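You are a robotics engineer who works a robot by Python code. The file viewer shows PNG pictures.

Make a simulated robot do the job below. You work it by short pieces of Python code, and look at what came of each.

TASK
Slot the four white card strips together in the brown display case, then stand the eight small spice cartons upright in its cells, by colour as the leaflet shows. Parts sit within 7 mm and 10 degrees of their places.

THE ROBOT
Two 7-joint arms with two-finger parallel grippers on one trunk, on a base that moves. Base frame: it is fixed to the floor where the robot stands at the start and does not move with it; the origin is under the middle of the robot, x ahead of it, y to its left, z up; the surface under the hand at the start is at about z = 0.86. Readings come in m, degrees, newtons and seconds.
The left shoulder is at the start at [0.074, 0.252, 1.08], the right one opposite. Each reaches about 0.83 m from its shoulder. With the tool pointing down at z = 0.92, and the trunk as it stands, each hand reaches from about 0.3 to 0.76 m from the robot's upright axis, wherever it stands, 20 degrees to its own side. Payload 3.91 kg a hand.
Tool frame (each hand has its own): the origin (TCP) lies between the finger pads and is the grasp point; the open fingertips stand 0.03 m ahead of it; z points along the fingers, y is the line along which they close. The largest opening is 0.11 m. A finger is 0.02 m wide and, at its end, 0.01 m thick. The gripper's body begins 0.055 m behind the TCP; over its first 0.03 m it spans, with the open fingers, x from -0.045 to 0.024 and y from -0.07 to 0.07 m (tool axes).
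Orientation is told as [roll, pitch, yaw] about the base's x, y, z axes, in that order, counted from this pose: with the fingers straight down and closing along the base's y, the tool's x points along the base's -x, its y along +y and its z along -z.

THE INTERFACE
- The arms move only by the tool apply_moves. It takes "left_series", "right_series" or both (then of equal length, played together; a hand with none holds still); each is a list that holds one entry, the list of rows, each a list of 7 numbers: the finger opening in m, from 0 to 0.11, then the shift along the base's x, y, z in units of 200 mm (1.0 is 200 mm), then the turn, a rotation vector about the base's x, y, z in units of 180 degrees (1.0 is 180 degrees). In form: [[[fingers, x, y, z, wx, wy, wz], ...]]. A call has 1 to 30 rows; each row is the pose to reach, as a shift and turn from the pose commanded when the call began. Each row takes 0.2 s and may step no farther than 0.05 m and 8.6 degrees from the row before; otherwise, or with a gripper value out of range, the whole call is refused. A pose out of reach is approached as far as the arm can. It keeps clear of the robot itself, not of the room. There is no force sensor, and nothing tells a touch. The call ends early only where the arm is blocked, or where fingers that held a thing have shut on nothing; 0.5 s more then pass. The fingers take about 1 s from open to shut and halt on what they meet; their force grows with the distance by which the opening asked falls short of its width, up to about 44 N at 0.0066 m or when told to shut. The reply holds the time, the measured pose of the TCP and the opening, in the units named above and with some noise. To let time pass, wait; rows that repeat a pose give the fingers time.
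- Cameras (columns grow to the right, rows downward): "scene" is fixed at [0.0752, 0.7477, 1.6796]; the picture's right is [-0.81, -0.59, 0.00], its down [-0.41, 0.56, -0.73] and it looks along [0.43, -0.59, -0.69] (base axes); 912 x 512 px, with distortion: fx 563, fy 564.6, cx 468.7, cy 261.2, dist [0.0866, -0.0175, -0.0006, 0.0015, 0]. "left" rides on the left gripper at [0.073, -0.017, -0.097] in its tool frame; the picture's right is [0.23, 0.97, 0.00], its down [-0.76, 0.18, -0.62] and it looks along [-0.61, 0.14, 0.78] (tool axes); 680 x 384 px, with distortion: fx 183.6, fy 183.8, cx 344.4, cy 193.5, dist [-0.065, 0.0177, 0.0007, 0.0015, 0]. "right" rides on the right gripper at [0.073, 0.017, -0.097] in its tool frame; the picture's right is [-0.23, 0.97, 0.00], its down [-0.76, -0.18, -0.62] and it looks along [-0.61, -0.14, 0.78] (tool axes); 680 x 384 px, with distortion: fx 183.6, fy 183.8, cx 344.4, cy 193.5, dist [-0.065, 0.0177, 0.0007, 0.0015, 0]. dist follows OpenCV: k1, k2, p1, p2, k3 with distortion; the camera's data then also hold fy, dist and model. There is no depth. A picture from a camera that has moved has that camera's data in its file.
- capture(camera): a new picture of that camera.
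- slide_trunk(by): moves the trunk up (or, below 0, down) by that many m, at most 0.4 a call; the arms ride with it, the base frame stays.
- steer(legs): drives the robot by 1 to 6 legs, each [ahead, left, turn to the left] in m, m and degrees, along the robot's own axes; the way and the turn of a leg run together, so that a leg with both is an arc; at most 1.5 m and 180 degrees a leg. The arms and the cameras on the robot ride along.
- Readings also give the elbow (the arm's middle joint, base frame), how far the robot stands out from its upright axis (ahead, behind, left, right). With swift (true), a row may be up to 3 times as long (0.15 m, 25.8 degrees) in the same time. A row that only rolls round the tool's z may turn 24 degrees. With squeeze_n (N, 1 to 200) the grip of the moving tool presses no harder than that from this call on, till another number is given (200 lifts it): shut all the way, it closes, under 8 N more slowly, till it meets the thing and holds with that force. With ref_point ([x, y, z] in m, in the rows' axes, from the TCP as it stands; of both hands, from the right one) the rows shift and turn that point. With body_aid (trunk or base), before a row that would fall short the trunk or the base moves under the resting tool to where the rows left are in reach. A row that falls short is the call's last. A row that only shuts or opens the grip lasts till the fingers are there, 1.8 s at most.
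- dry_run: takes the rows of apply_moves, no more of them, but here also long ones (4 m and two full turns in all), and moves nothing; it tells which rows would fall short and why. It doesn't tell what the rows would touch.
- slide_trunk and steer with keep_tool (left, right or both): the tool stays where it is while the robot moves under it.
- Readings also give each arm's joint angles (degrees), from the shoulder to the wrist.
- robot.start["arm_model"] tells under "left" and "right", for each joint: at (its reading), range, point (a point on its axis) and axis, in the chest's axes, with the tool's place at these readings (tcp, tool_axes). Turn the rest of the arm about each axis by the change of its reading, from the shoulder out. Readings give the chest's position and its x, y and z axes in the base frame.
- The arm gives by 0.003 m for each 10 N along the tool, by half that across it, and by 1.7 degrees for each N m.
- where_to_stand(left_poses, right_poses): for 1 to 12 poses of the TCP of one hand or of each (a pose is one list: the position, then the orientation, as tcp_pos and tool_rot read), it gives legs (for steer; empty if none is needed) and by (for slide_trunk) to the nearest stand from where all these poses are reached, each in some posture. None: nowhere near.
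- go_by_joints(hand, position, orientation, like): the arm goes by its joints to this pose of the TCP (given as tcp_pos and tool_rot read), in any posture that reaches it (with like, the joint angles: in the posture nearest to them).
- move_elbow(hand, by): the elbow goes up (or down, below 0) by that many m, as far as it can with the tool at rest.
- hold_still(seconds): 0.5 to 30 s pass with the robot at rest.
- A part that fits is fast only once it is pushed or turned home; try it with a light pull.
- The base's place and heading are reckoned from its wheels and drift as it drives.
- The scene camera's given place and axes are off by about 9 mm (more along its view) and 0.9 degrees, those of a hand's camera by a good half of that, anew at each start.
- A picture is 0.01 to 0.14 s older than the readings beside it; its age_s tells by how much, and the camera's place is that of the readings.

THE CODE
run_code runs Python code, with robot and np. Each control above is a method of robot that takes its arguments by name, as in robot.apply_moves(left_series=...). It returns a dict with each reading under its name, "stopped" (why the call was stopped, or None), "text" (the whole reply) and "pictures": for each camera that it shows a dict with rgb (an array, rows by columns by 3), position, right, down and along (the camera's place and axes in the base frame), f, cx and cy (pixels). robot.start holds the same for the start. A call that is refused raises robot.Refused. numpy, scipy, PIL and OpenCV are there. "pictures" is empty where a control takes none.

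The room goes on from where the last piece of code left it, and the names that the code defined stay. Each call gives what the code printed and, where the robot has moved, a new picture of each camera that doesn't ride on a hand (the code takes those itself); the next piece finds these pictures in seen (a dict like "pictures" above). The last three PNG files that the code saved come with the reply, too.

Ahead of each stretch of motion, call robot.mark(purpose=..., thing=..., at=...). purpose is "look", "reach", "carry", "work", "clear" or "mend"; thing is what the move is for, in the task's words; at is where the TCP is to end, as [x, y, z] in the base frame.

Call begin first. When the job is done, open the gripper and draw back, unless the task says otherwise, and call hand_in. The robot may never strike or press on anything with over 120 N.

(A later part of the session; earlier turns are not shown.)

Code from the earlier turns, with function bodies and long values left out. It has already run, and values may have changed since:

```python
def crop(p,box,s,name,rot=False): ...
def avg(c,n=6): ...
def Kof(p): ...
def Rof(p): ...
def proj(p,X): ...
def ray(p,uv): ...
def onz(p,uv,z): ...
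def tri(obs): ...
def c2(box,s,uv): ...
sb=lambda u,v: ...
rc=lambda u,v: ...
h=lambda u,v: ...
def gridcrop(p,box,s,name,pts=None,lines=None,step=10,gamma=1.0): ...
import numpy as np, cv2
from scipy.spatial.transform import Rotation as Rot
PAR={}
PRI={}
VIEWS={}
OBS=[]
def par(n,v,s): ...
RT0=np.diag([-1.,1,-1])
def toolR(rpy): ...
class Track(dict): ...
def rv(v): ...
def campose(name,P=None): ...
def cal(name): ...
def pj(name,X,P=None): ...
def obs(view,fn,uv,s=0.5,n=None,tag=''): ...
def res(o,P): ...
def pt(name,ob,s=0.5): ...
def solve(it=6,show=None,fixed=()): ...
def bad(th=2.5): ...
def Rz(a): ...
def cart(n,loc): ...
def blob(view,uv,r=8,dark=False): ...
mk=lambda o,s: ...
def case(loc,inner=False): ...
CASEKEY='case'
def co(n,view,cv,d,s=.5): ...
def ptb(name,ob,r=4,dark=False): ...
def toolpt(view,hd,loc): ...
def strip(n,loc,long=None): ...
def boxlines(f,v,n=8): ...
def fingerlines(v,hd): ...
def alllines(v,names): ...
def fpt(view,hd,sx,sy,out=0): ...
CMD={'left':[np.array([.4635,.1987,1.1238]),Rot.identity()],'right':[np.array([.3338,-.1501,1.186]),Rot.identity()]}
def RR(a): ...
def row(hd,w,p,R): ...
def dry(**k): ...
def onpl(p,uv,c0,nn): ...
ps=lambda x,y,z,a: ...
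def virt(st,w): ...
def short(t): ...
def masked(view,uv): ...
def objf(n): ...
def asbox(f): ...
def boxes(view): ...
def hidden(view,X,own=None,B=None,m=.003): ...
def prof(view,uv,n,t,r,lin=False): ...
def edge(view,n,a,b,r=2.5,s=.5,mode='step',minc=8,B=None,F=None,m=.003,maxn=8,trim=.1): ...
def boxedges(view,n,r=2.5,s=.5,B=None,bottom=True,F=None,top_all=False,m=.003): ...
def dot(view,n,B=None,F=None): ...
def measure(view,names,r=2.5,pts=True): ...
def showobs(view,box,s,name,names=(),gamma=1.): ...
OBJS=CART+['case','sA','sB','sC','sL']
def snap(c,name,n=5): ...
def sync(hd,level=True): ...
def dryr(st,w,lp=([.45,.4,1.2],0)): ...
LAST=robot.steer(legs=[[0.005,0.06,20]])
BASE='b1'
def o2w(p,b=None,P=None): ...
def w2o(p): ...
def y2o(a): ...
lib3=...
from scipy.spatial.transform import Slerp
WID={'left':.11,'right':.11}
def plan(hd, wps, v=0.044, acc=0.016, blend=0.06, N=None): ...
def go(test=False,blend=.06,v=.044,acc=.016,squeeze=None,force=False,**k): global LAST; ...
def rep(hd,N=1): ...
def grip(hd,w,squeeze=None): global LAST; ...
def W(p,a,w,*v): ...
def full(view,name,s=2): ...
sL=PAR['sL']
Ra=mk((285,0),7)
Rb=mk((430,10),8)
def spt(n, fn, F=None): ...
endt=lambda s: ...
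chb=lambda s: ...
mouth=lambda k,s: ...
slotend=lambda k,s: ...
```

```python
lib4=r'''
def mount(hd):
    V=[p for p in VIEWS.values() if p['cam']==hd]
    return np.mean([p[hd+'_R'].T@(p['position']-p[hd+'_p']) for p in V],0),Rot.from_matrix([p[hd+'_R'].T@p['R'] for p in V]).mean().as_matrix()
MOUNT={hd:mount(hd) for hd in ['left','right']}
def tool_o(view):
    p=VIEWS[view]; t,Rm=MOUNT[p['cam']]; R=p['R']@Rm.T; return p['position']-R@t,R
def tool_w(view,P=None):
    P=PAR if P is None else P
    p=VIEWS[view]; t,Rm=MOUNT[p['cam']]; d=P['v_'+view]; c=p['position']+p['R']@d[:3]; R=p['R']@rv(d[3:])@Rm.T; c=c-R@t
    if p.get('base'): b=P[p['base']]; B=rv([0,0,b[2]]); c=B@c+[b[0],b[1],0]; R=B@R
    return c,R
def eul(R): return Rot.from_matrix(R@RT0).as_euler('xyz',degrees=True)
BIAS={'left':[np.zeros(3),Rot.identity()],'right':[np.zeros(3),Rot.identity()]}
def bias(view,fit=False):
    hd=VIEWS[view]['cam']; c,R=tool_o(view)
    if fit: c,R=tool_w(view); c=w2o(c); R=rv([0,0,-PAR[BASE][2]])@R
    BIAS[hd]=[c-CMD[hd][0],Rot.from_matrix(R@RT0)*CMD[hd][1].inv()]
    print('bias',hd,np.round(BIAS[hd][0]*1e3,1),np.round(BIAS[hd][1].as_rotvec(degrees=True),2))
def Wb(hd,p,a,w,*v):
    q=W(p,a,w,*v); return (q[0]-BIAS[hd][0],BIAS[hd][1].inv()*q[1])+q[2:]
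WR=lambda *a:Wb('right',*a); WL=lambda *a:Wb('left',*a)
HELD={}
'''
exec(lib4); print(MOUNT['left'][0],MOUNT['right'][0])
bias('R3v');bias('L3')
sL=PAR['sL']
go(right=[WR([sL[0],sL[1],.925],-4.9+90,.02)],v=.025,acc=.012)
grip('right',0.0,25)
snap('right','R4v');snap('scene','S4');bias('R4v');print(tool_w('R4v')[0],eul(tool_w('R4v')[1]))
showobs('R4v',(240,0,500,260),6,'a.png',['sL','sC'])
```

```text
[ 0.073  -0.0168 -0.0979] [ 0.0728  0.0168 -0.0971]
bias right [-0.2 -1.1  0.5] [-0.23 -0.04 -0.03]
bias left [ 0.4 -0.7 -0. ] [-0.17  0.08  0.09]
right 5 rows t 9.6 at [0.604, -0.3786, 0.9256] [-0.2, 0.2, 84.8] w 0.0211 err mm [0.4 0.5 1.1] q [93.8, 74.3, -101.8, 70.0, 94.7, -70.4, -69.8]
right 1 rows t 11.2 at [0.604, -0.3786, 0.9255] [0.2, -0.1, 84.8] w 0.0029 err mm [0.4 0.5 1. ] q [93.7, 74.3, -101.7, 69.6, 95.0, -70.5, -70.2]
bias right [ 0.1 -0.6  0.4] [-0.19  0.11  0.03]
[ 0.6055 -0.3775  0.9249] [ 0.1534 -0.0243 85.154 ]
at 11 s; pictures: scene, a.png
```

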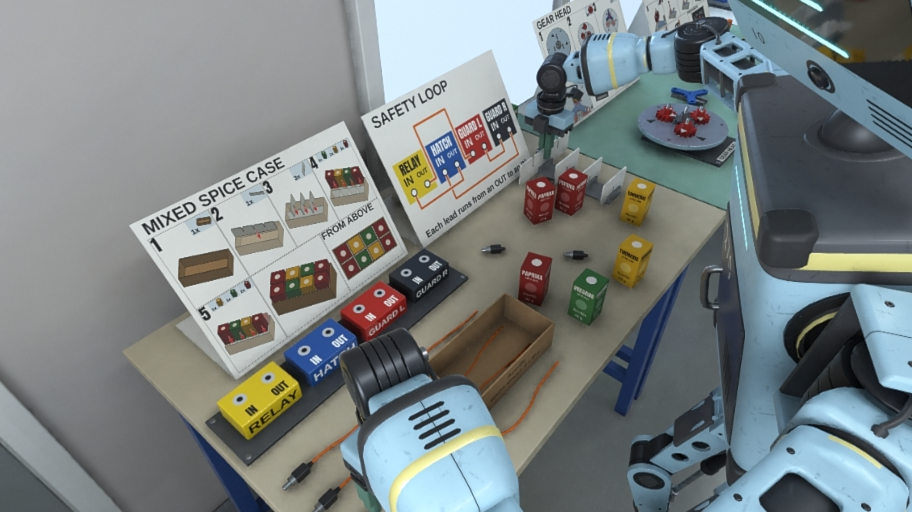

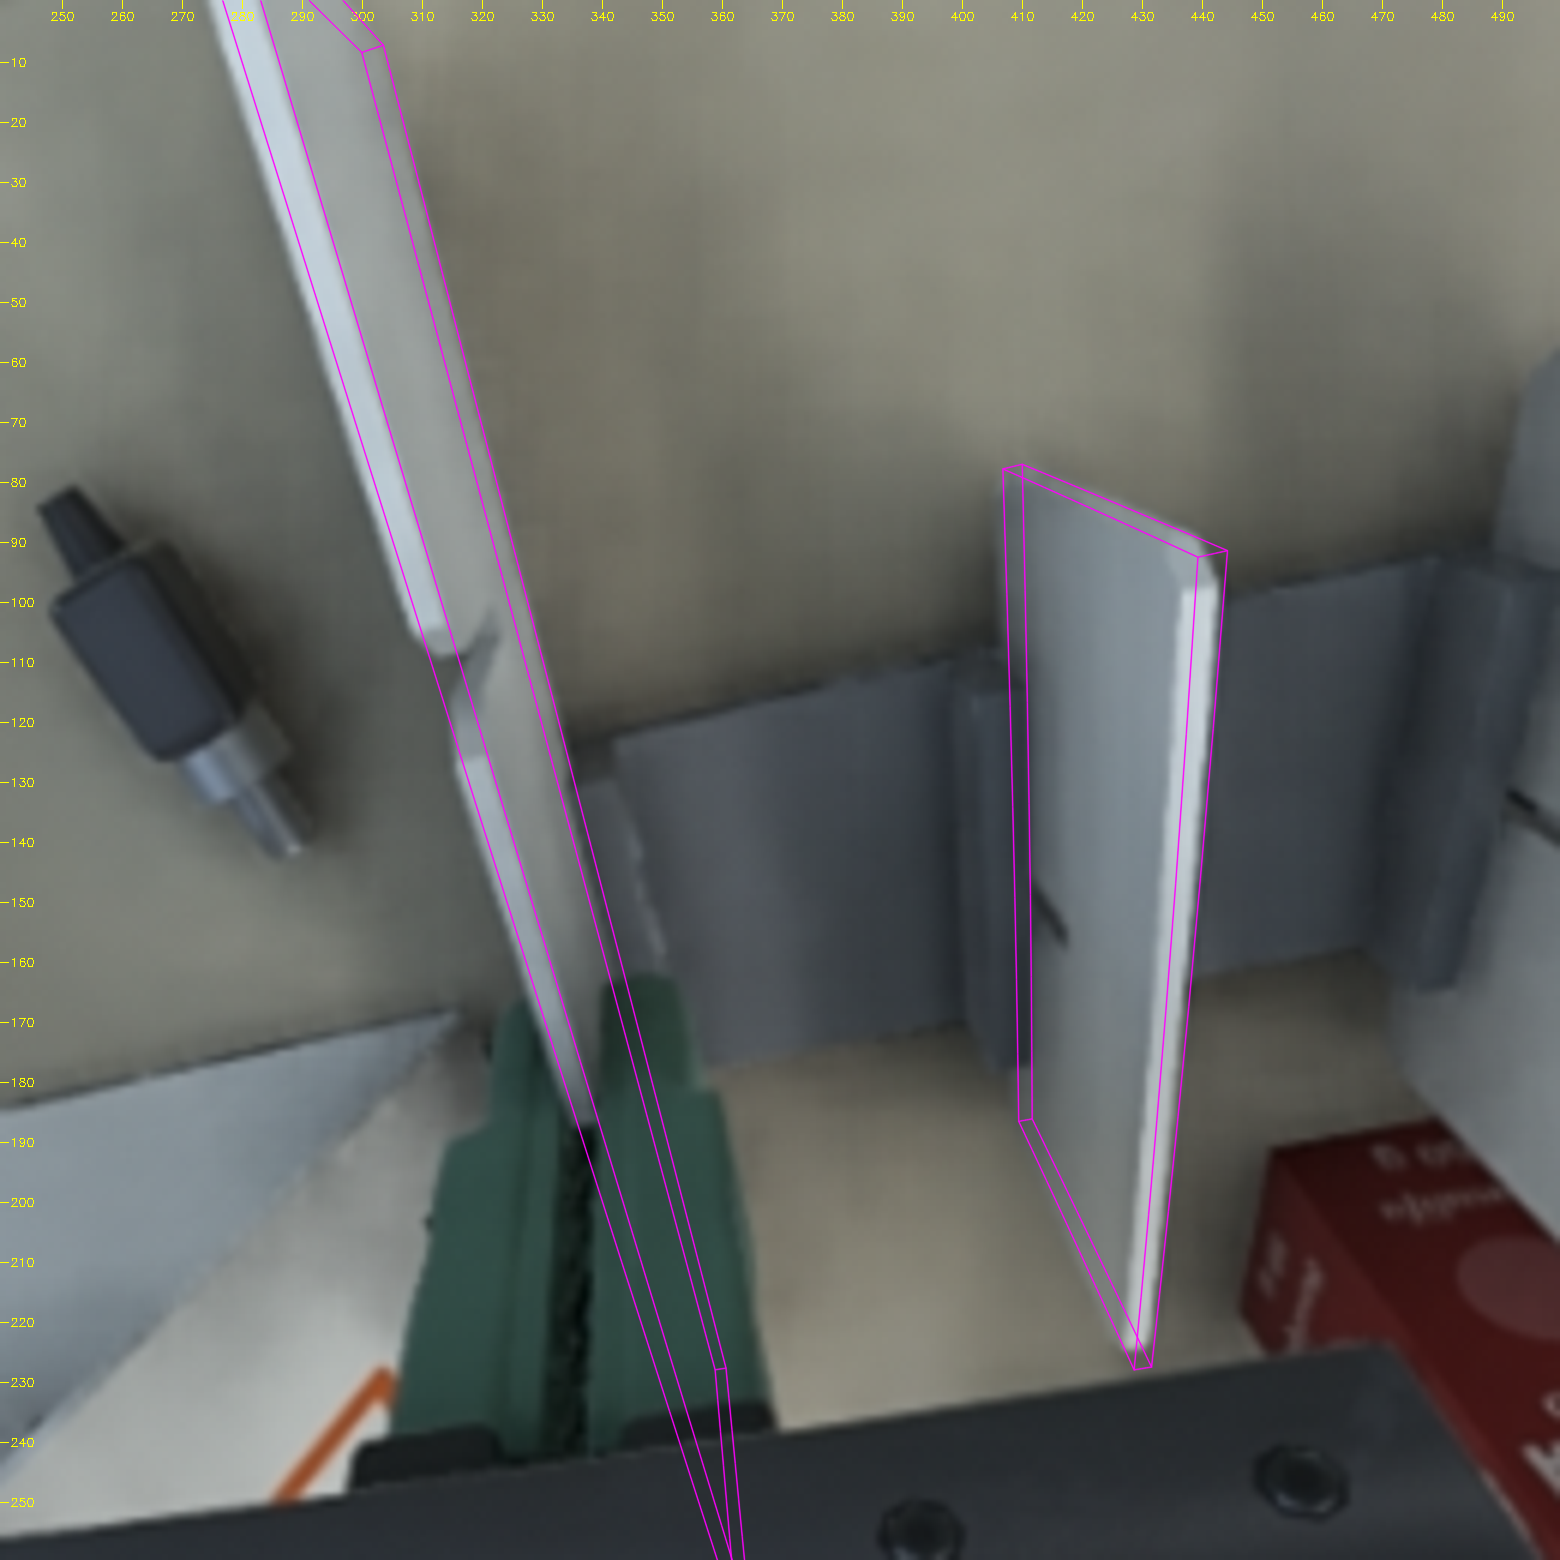

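```python
lib5=r'''
MS=np.array([[0,-1,0],[-1,0,0],[0,0,-1.]])  # object axes in tool frame (object x = closing axis)
def heldF(key,tv):
    def F(loc):
        loc=np.atleast_2d(np.array(loc,float))
        def f(P):
            if key[2]=='s': d=P['sdim']; sc=np.array([d[0]/2,d[2 if 'sL' in key else 1]/2,d[3]-d[4]])
            else: d=P['cdim']; sc=np.array([d[0]/2,d[0]/2,d[1]])
            g=P[key]; c,R=tool_w(tv,P)
            return (((loc-[0,0,1])*sc)@MS.T@rv(g[3:]).T+g[:3])@R.T+c
        return f
    return F
def hold(n,view,s=.0004):
    key='h_'+n; c,R=tool_w(view); top=objf(n)((0,0,1)); g=R.T@(top(PAR)[0]-c)
    par(key,[g[0],0,g[2],0,0,0],[.01,.0002,.01,.003,.004,.003]); F=heldF(key,view); f0=F((0,0,1))
    obs(None,lambda P:(R.T@(f0(P)[0]-top(P)[0]))[[0,2]],[0,0],s,tag='hold'+n); HELD[key]=F
    OBJS[OBJS.index(n)]=key; VIEWS[view]['objs']=list(OBJS); print(key,g)
'''
exec(lib5)
PRI['sdim'][1][0]=.0001
hold('sL','R4v'); Rq=mk((240,0),6)
obs('R4v',spt('h_sL',mouth(-1,-1),HELD['h_sL']),Rq(429,630),.6,tag='m');obs('R4v',spt('h_sL',mouth(-1,1),HELD['h_sL']),Rq(471,759),.5,tag='m')
obs('R4v',spt('sC',endt(-1)),Rq(1199,587),.5,tag='m');obs('R4v',spt('sC',endt(1)),Rq(1135,1351),.5,tag='m')
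def objf(n):
    if n.startswith('case'): return case
    if n.startswith('h_'): return HELD[n]
    if n[0]=='s': return lambda l:strip(n,l)
    return lambda l:cart(n,l)
measure('R4v',['sC','sB','G2'],2.5,pts=False); boxedges('R4v','sC',2);boxedges('R4v','sB',2)
for s in(-1,1): print(edge('R4v','h_sL',(s,-.95,1),(s,-.15,1),2,m=.001))
solve(4,['v_R4v','h_sL','cam_right','sdim','sch','sA','sB','sC'])
cs=PAR['case']; sL=PAR['sL']
robot.mark(purpose='carry',thing='long white card strip',at=list(w2o([cs[0],cs[1],.925])))
go(right=[WR([sL[0],sL[1],.96],85.1,0,.022),WR([sL[0],sL[1],1.055],85.1,0),WR([.5,-.05,1.055],84.5,0),WR([cs[0],cs[1],1.045],cs[2]+90,0),WR([cs[0],cs[1],.995],cs[2]+90,0,.025)],blend=[.01,.045,.1,.04])
snap('right','R5v');snap('left','L5');snap('scene','S5');bias('R5v');HELD['h_sL']=heldF('h_sL','R5v')
showobs('R5v',(200,0,500,260),6,'a.png',['h_sL','case']);showobs('L5',(0,20,260,230),6,'b.png',['h_sL','case'])
```

```text
h_sL [0.0005 0.0003 0.0021]
R4v {'sC': 7, 'sB': 8, 'G2': 31}
7
8
cost/n 0.25 1868
v_R4v [ 0.0002  0.0002  0.     -0.0003  0.0004 -0.0001] +- [0.0003 0.0003 0.0003 0.0009 0.0009 0.0008]
h_sL [ 0.001  -0.      0.0024  0.      0.     -0.0003] +- [0.0006 0.0002 0.0018 0.003  0.0039 0.0026]
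cam_right [ 0.0026 -0.0056 -0.0059 -0.0066  0.0061 -0.0003] +- [0.0003 0.0011 0.0016 0.0012 0.0009 0.0009]
sdim [0.003  0.1053 0.2144 0.0627 0.0044] +- [0.0001 0.0004 0.0007 0.0003 0.0004]
sch [0.003  0.0548 0.0058 0.0051] +- [0.0002 0.0002 0.0001 0.0003]
sA [ 0.4111 -0.3615 -4.6944] +- [0.0007 0.0005 0.2188]
sB [ 0.4758 -0.3672 -4.915 ] +- [0.0006 0.0005 0.1767]
sC [ 0.5403 -0.3725 -4.7813] +- [0.0006 0.0005 0.1653]
right 22 rows t 16.1 at [0.3777, 0.2265, 0.996] [-0.2, -0.2, 83.7] w 0.0029 err mm [0.  1.  1.4] q [102.5, 8.9, -99.4, 93.1, 89.3, -80.7, 20.5]
bias right [-0.  -0.5  0.2] [-0.08 -0.    0.14]
at 16 s; pictures: scene, a.png, b.png
```

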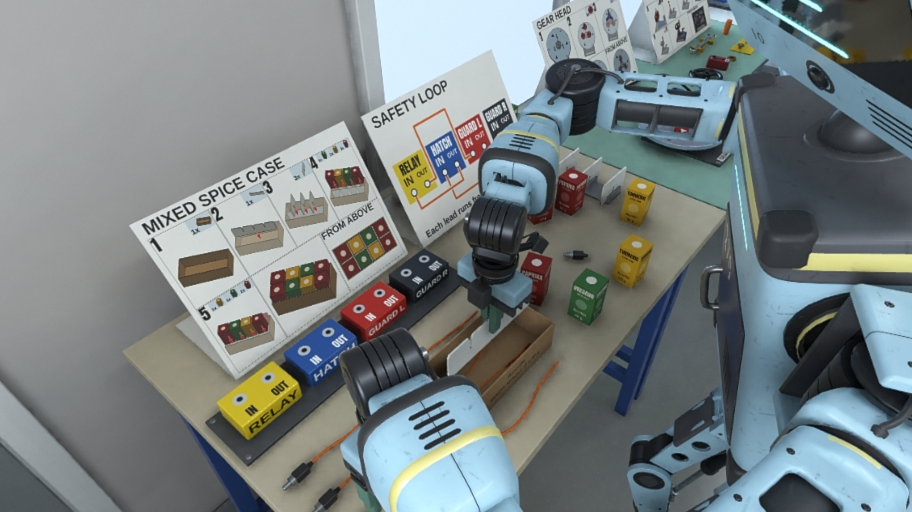

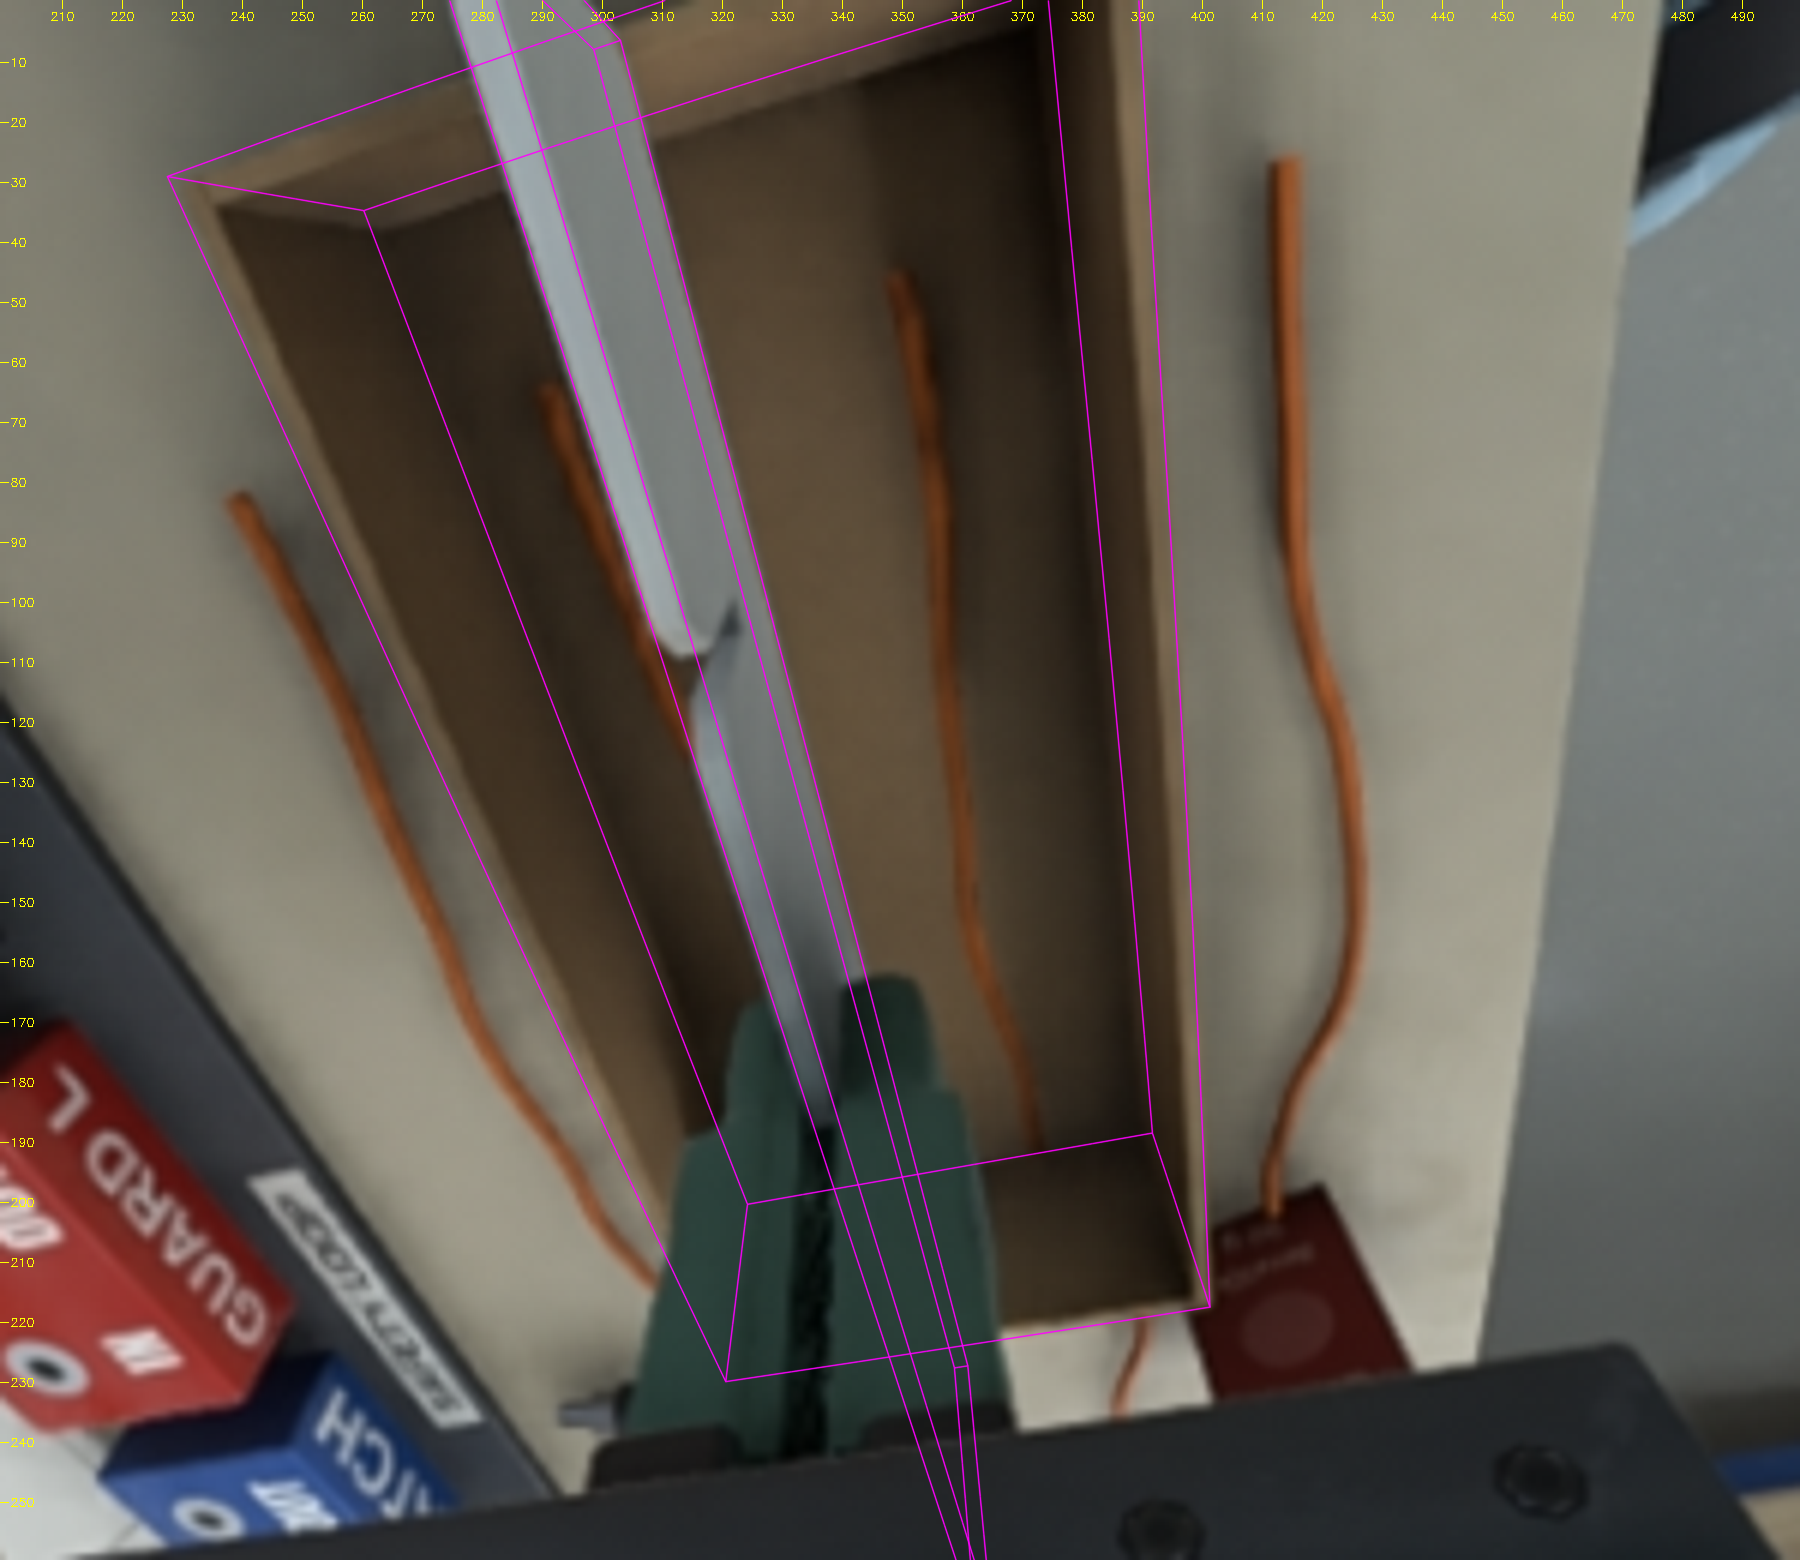

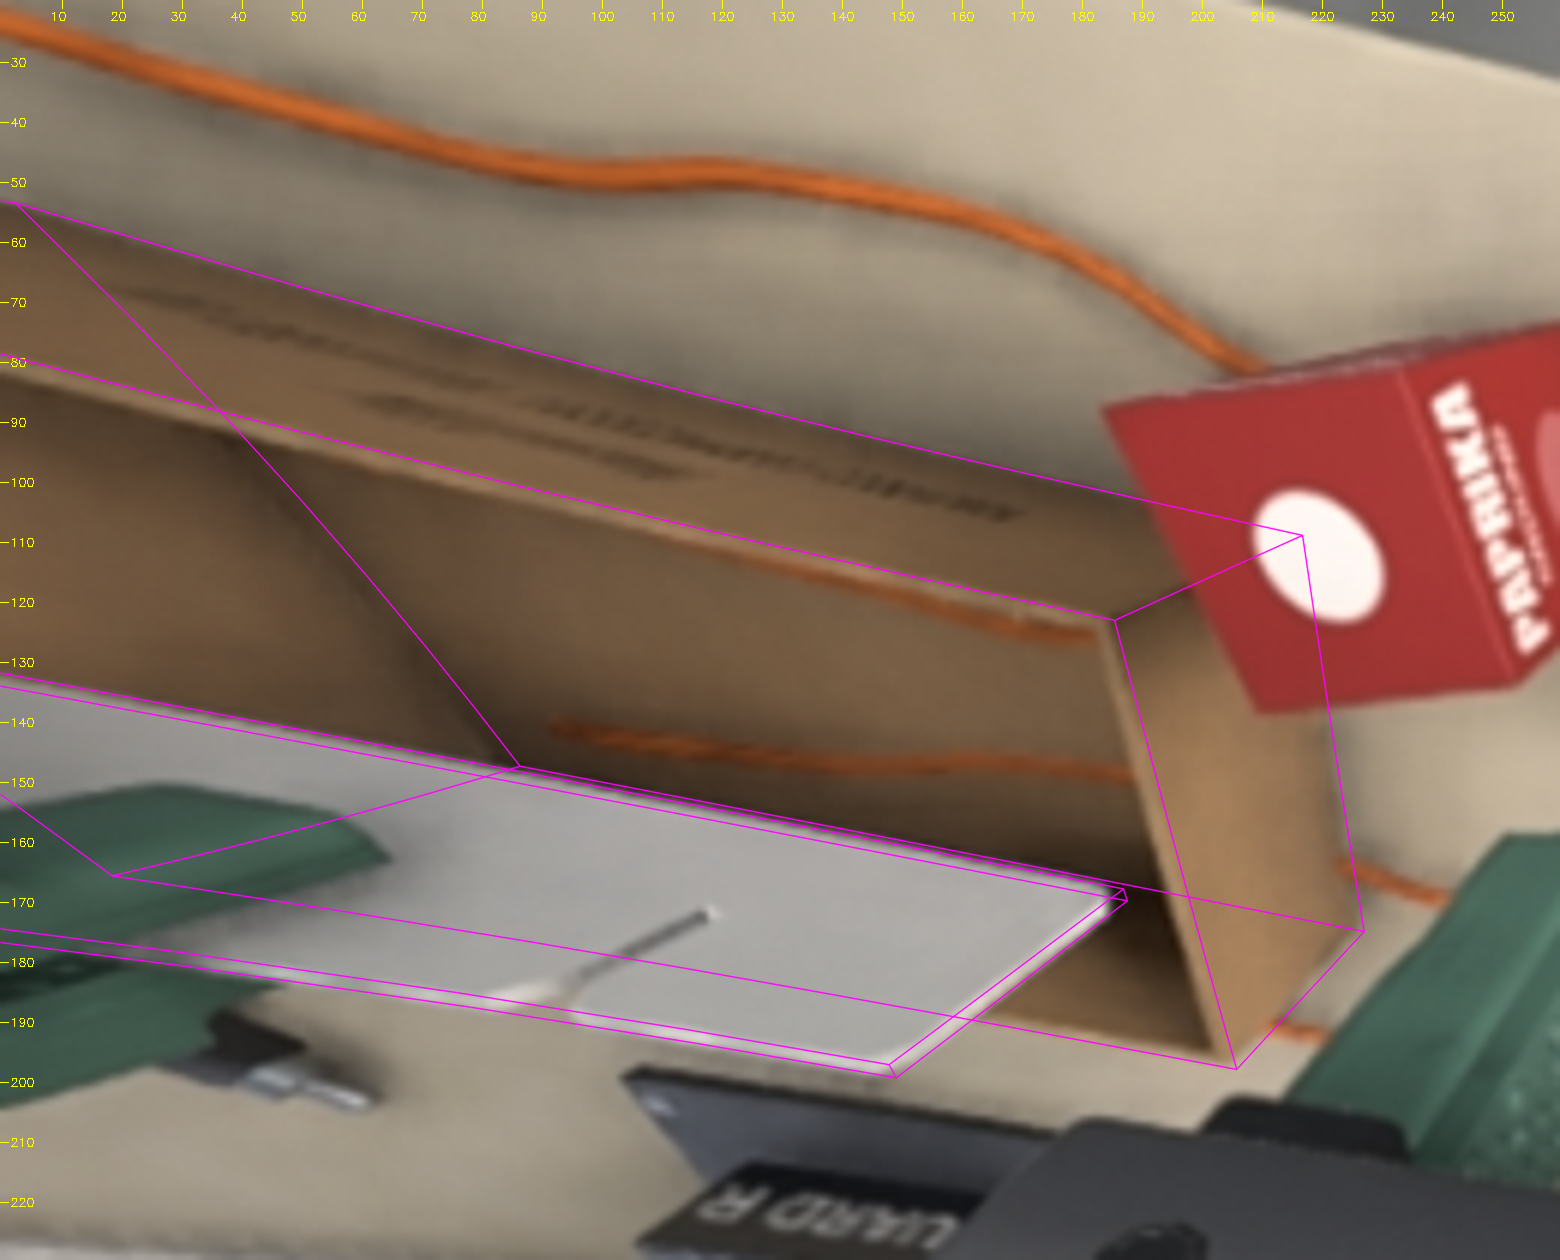

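```python
par('floor',[.003],[.001])
lib6=r'''
def casein(loc):
    loc=np.atleast_2d(np.array(loc,float)); K=CASEKEY
    def f(P):
        c=P[K];d=P['casedim'];t=d[3];fl=P['floor'][0]; return (loc*[d[0]/2-t,d[1]/2-t,d[2]-fl])@Rz(c[2]).T+[c[0],c[1],P['tz'][0]+fl]
    return f
def mcase(view,r=1.5,floor=True):
    OBS[:]=[o for o in OBS if not(o['view']==view and o['tag']=='e_case')]
    B=boxes(view); k=[]; cam=campose(view)[0]; cs=PAR[CASEKEY]; q=(cam-[cs[0],cs[1],0])@Rz(cs[2]); d=PAR['casedim']
    for ax in (0,1):
        for s in (-1,1):
            a=np.array([-1,-1,1.]);b=np.array([1,1,1.]);a[ax]=b[ax]=s
            k.append(edge(view,'case',a,b,r,.4,minc=4,B=B,F=casein,trim=.03,maxn=12))
            k.append(edge(view,'case',a,b,r,.4,minc=4,B=B,trim=.03,maxn=12))
            a[2]=b[2]=0
            if s*q[ax]>d[ax]/2+.01: k.append(edge(view,'case',a,b,r,.5,minc=5,B=B,trim=.03))
            elif floor and s*q[ax]<d[ax]/2-.02: k.append(edge(view,'case',a,b,r,.5,minc=4,B=B,F=casein,trim=.03))
    print(view,'case',k)
def incase(F):
    c,R,hh=asbox(lambda l:F(l)(PAR)); cs=PAR[CASEKEY]; Rc_=Rz(cs[2]); b=F((0,0,0))(PAR)[0]
    o=(b-[cs[0],cs[1],PAR['tz'][0]+PAR['floor'][0]])@Rc_; e=Rot.from_matrix(Rc_.T@R).as_euler('xyz',degrees=True)
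    print('bottom centre in case mm',np.round(o*1e3,1),'angles',np.round(e,2)); return o,e
def target(key,x,y,z,yaw):
    # TCP world pose that puts the held thing's bottom centre at case coords
    cs=PAR[CASEKEY]; Ro=Rz(cs[2]+yaw); b=Rz(cs[2])@[x,y,z]+[cs[0],cs[1],PAR['tz'][0]+PAR['floor'][0]]
    H=PAR['sdim'][3]-PAR['sdim'][4] if key[2]=='s' else PAR['cdim'][1]; g=PAR[key]
    R=Ro@(rv(g[3:])@MS).T; return b+[0,0,H]-R@g[:3],Rot.from_matrix(R@RT0)
def same(v1,v2):
    def f(P):
        a,A=campose(v1,P);b,B=campose(v2,P); return np.r_[a-b,cv2.Rodrigues(A.T@B)[0].ravel()*.3]
    obs(None,f,[0,0],.0002,tag='same')
'''
exec(lib6)
for it in range(2):
    for v in ['R5v','L5','L3','L0','S1']: mcase(v)
    measure('R5v',['R4'],2);measure('L5',['R4'],2,pts=False)
    OBS[:]=[o for o in OBS if not(o['view'] in('R5v','L5','S5') and o['tag']=='e_h_sL')]
    print(boxedges('L5','h_sL',2),boxedges('R5v','h_sL',2,m=.001),edge('S5','h_sL',(-1,-1,0),(-1,.6,0),2),edge('S5','h_sL',(1,1,0.3),(1,1,1),2))
    solve(4,['v_R5v','v_L5','h_sL','cam_right','cam_left','b1','case','casedim','floor','sdim','tz'] if it else [])
incase(HELD['h_sL']); bias('R5v',True)
showobs('R5v',(200,0,500,260),6,'a.png');showobs('L5',(0,20,260,230),6,'b.png',['h_sL'])
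```

```text
R5v case [12, 8, 8, 6, 7, 4, 3, 2, 5, 2, 0, 0]
L5 case [8, 6, 6, 0, 0, 0, 0, 0, 2, 8, 7, 0]
L3 case [8, 4, 6, 10, 5, 6, 0, 0, 4, 8, 2, 0]
L0 case [5, 4, 4, 12, 9, 8, 2, 7, 5, 11, 2, 8]
S1 case [12, 0, 7, 10, 4, 2, 0, 0, 5, 12, 0, 4]
R5v {'R4': 6, 'pts': 12}
L5 {'R4': 128}
7 4 4 0
cost/n 0.24 2161
R5v case [12, 8, 8, 7, 5, 4, 3, 3, 5, 2, 0, 0]
L5 case [8, 8, 6, 0, 0, 0, 0, 0, 3, 7, 2, 0]
L3 case [8, 8, 6, 10, 9, 6, 0, 0, 4, 8, 2, 0]
L0 case [5, 4, 4, 12, 9, 8, 0, 7, 5, 12, 2, 8]
S1 case [12, 0, 7, 8, 4, 3, 0, 0, 5, 12, 0, 4]
R5v {'R4': 6, 'pts': 13}
L5 {'R4': 129}
7 4 4 0
cost/n 0.24 2167
v_R5v [-0.     -0.     -0.0003  0.0001 -0.0003 -0.0006] +- [0.0003 0.0003 0.0003 0.0008 0.0008 0.0008]
v_L5 [ 0.0003  0.      0.0002 -0.0002  0.0009  0.0004] +- [0.0003 0.0003 0.0003 0.0009 0.0008 0.0008]
h_sL [ 0.0014  0.      0.002  -0.0001  0.0004 -0.0004] +- [0.0006 0.0002 0.0018 0.0025 0.0038 0.0023]
cam_right [ 0.0026 -0.0057 -0.0067 -0.0066  0.0057 -0.0007] +- [0.0003 0.0011 0.0015 0.0011 0.0007 0.0007]
cam_left [ 0.0044  0.0017  0.0027  0.0082 -0.0058  0.0054] +- [0.0005 0.0011 0.0016 0.0015 0.0009 0.0009]
b1 [-0.     -0.0005  0.0053] +- [0.0004 0.0005 0.0008]
case [ 0.3761  0.2261 -6.0695] +- [0.0005 0.0004 0.0855]
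casedim [0.1128 0.2231 0.0635 0.003 ] +- [0.0002 0.0003 0.0002 0.0001]
floor [0.0044] +- [0.0004]
sdim [0.003  0.1054 0.2147 0.0627 0.0042] +- [0.0001 0.0004 0.0006 0.0003 0.0004]
tz [0.8603] +- [0.0018]
bottom centre in case mm [ 0.4 -1.2 69.8] angles [ 0.09 -0.13  0.1 ]
bias right [-0.  -0.8  0.4] [-0.1  -0.04  0.16]
at 16 s; pictures: a.png, b.png
```

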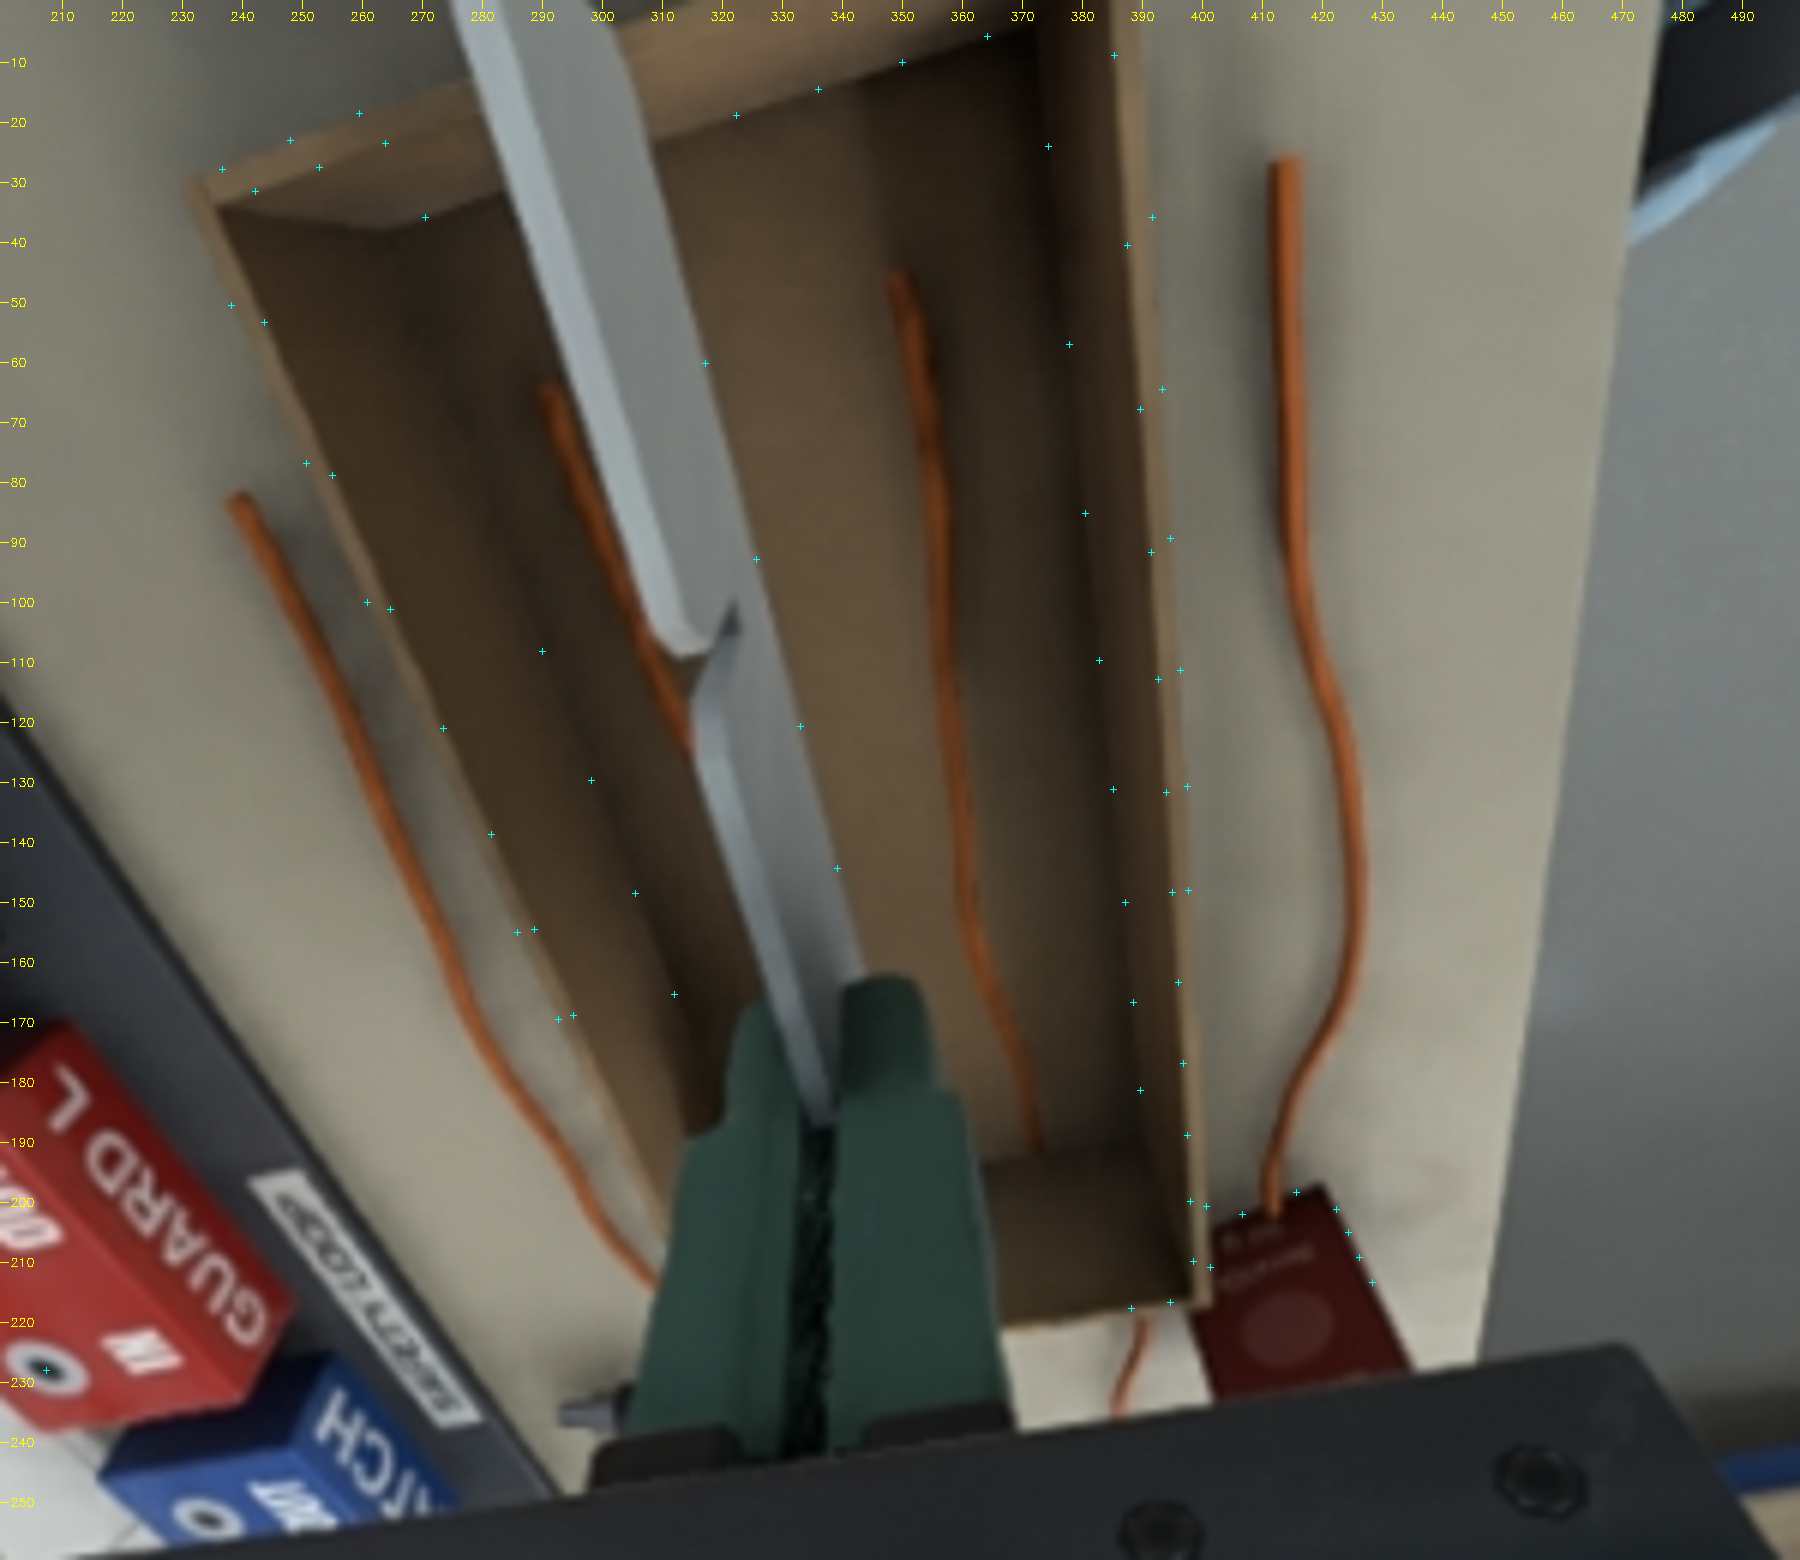

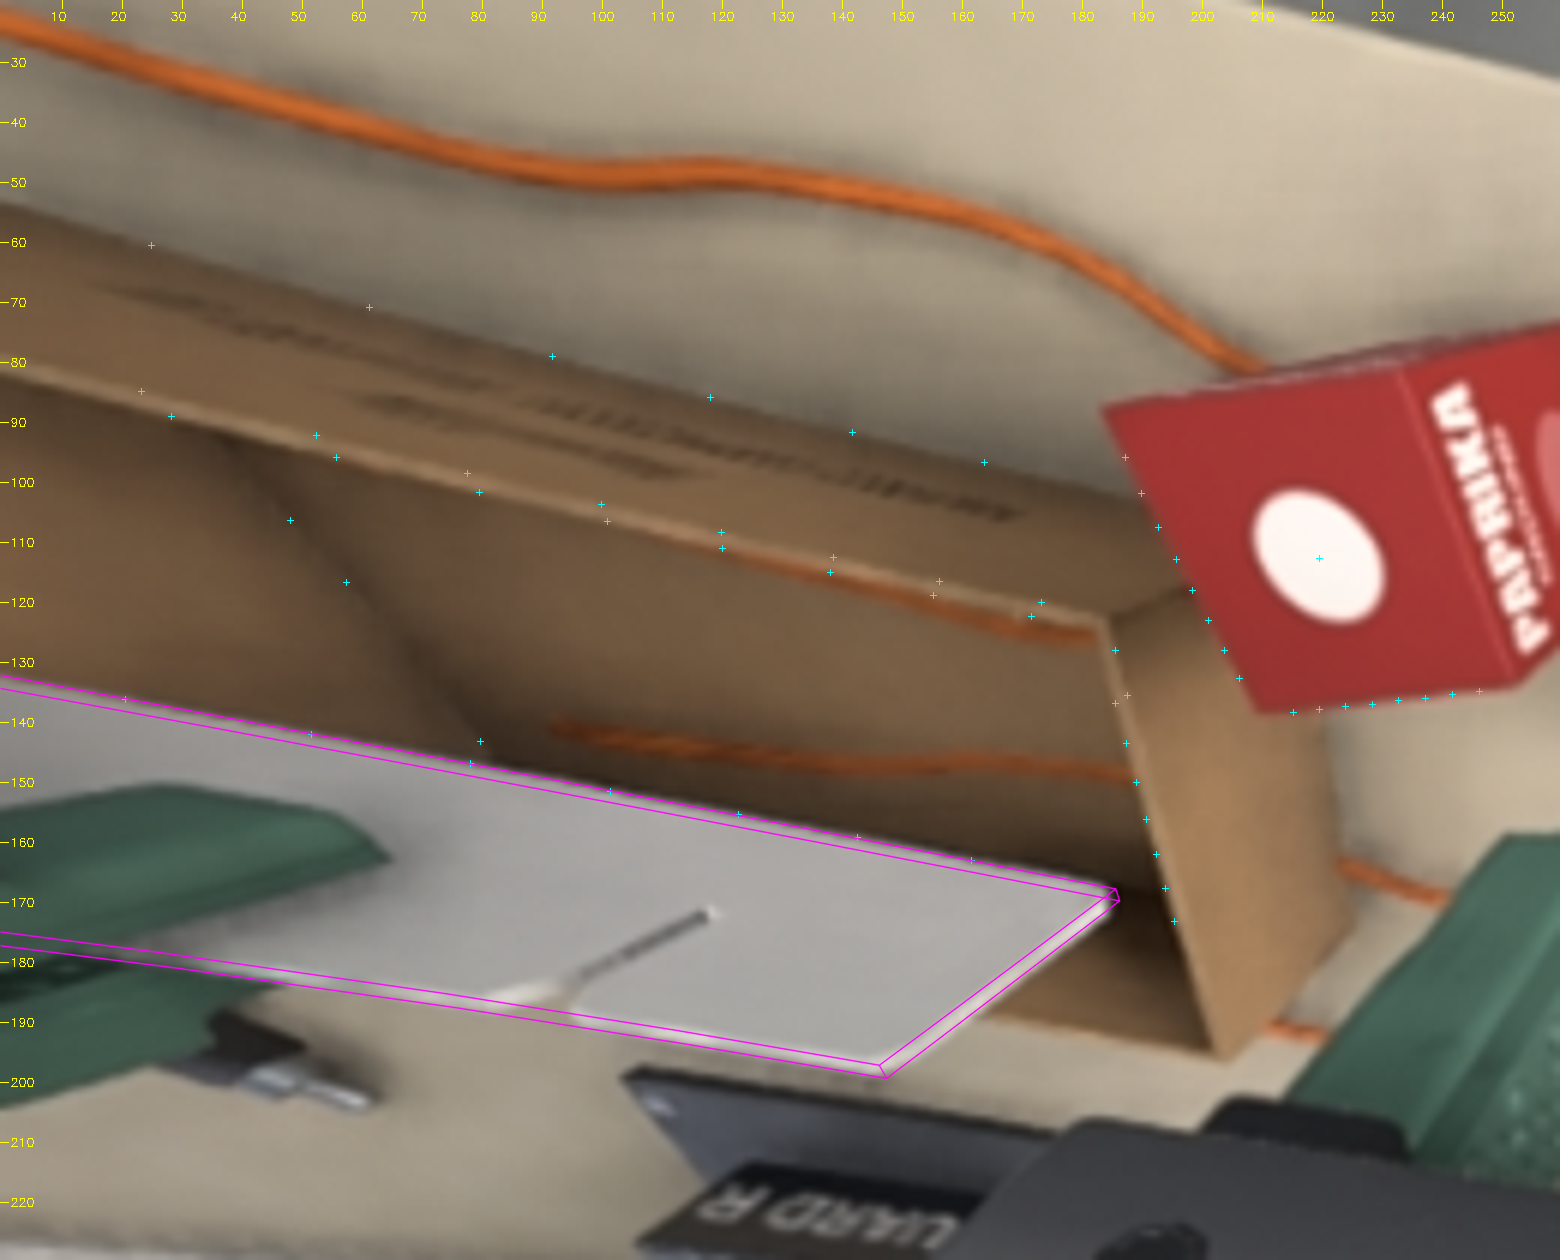

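```python
p1,R1_=target('h_sL',0,-.0003,.062); p2,_=target('h_sL',0,-.0003,.045); p3,_=target('h_sL',0,-.0003,-.001)
go(right=[WR(p1,R1_,0,.006),WR(p2,R1_,0,.008),WR(p3,R1_,0,.014)],acc=.006,blend=.002)
snap('right','R6v');snap('left','L6');snap('scene','S6');HELD['h_sL']=heldF('h_sL','R6v')
print(tool_o('R6v')[0]-CMD['right'][0]-BIAS['right'][0]); incase(HELD['h_sL'])
showobs('R6v',(170,0,470,260),6,'a.png',['h_sL','case']);showobs('L6',(0,20,260,230),6,'b.png',['h_sL','case'])
```

```text
Traceback (most recent call last):
  File "code24", line 2, in <module>
    p1,R1_=target('h_sL',0,-.0003,.062); p2,_=target('h_sL',0,-.0003,.045); p3,_=target('h_sL',0,-.0003,-.001)
           ~~~~~~^^^^^^^^^^^^^^^^^^^^^^
TypeError: target() missing 1 required positional argument: 'yaw'
at 16 s; pictures: none, as the robot has not moved
```

```python
p1,R1_=target('h_sL',0,-.0003,.062,0); p2,_=target('h_sL',0,-.0003,.045,0); p3,_=target('h_sL',0,-.0003,-.001,0)
print(p1,p3,R1_.as_euler('xyz',degrees=True),CMD['right'][0]); assert np.linalg.norm(p1-CMD['right'][0])<.015
go(right=[WR(p1,R1_,0,.006),WR(p2,R1_,0,.008),WR(p3,R1_,0,.014)],acc=.006,blend=.002)
snap('right','R6v');snap('left','L6');snap('scene','S6');HELD['h_sL']=heldF('h_sL','R6v')
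print(tool_o('R6v')[0]-CMD['right'][0]-BIAS['right'][0]); incase(HELD['h_sL'])
showobs('R6v',(170,0,470,260),6,'a.png',['h_sL','case']);showobs('L6',(0,20,260,230),6,'b.png',['h_sL','case'])
```

```text
[0.3763 0.2272 0.9872] [0.3763 0.2272 0.9242] [-0.0065 -0.0206 83.907 ] [0.3777 0.2255 0.9946]
right 9 rows t 18.2 at [0.3781, 0.2256, 0.9246] [-0.2, -0.1, 83.2] w 0.0029 err mm [ 0.6 -0.9  0.8] q [96.2, 7.3, -104.1, 89.3, 83.6, -75.0, 20.2]
[ 0.0001 -0.0003 -0.0005]
bottom centre in case mm [ 0.2 -0.5 -1.5] angles [ 0.12 -0.08 -0.36]
at 18 s; pictures: scene, a.png, b.png
```

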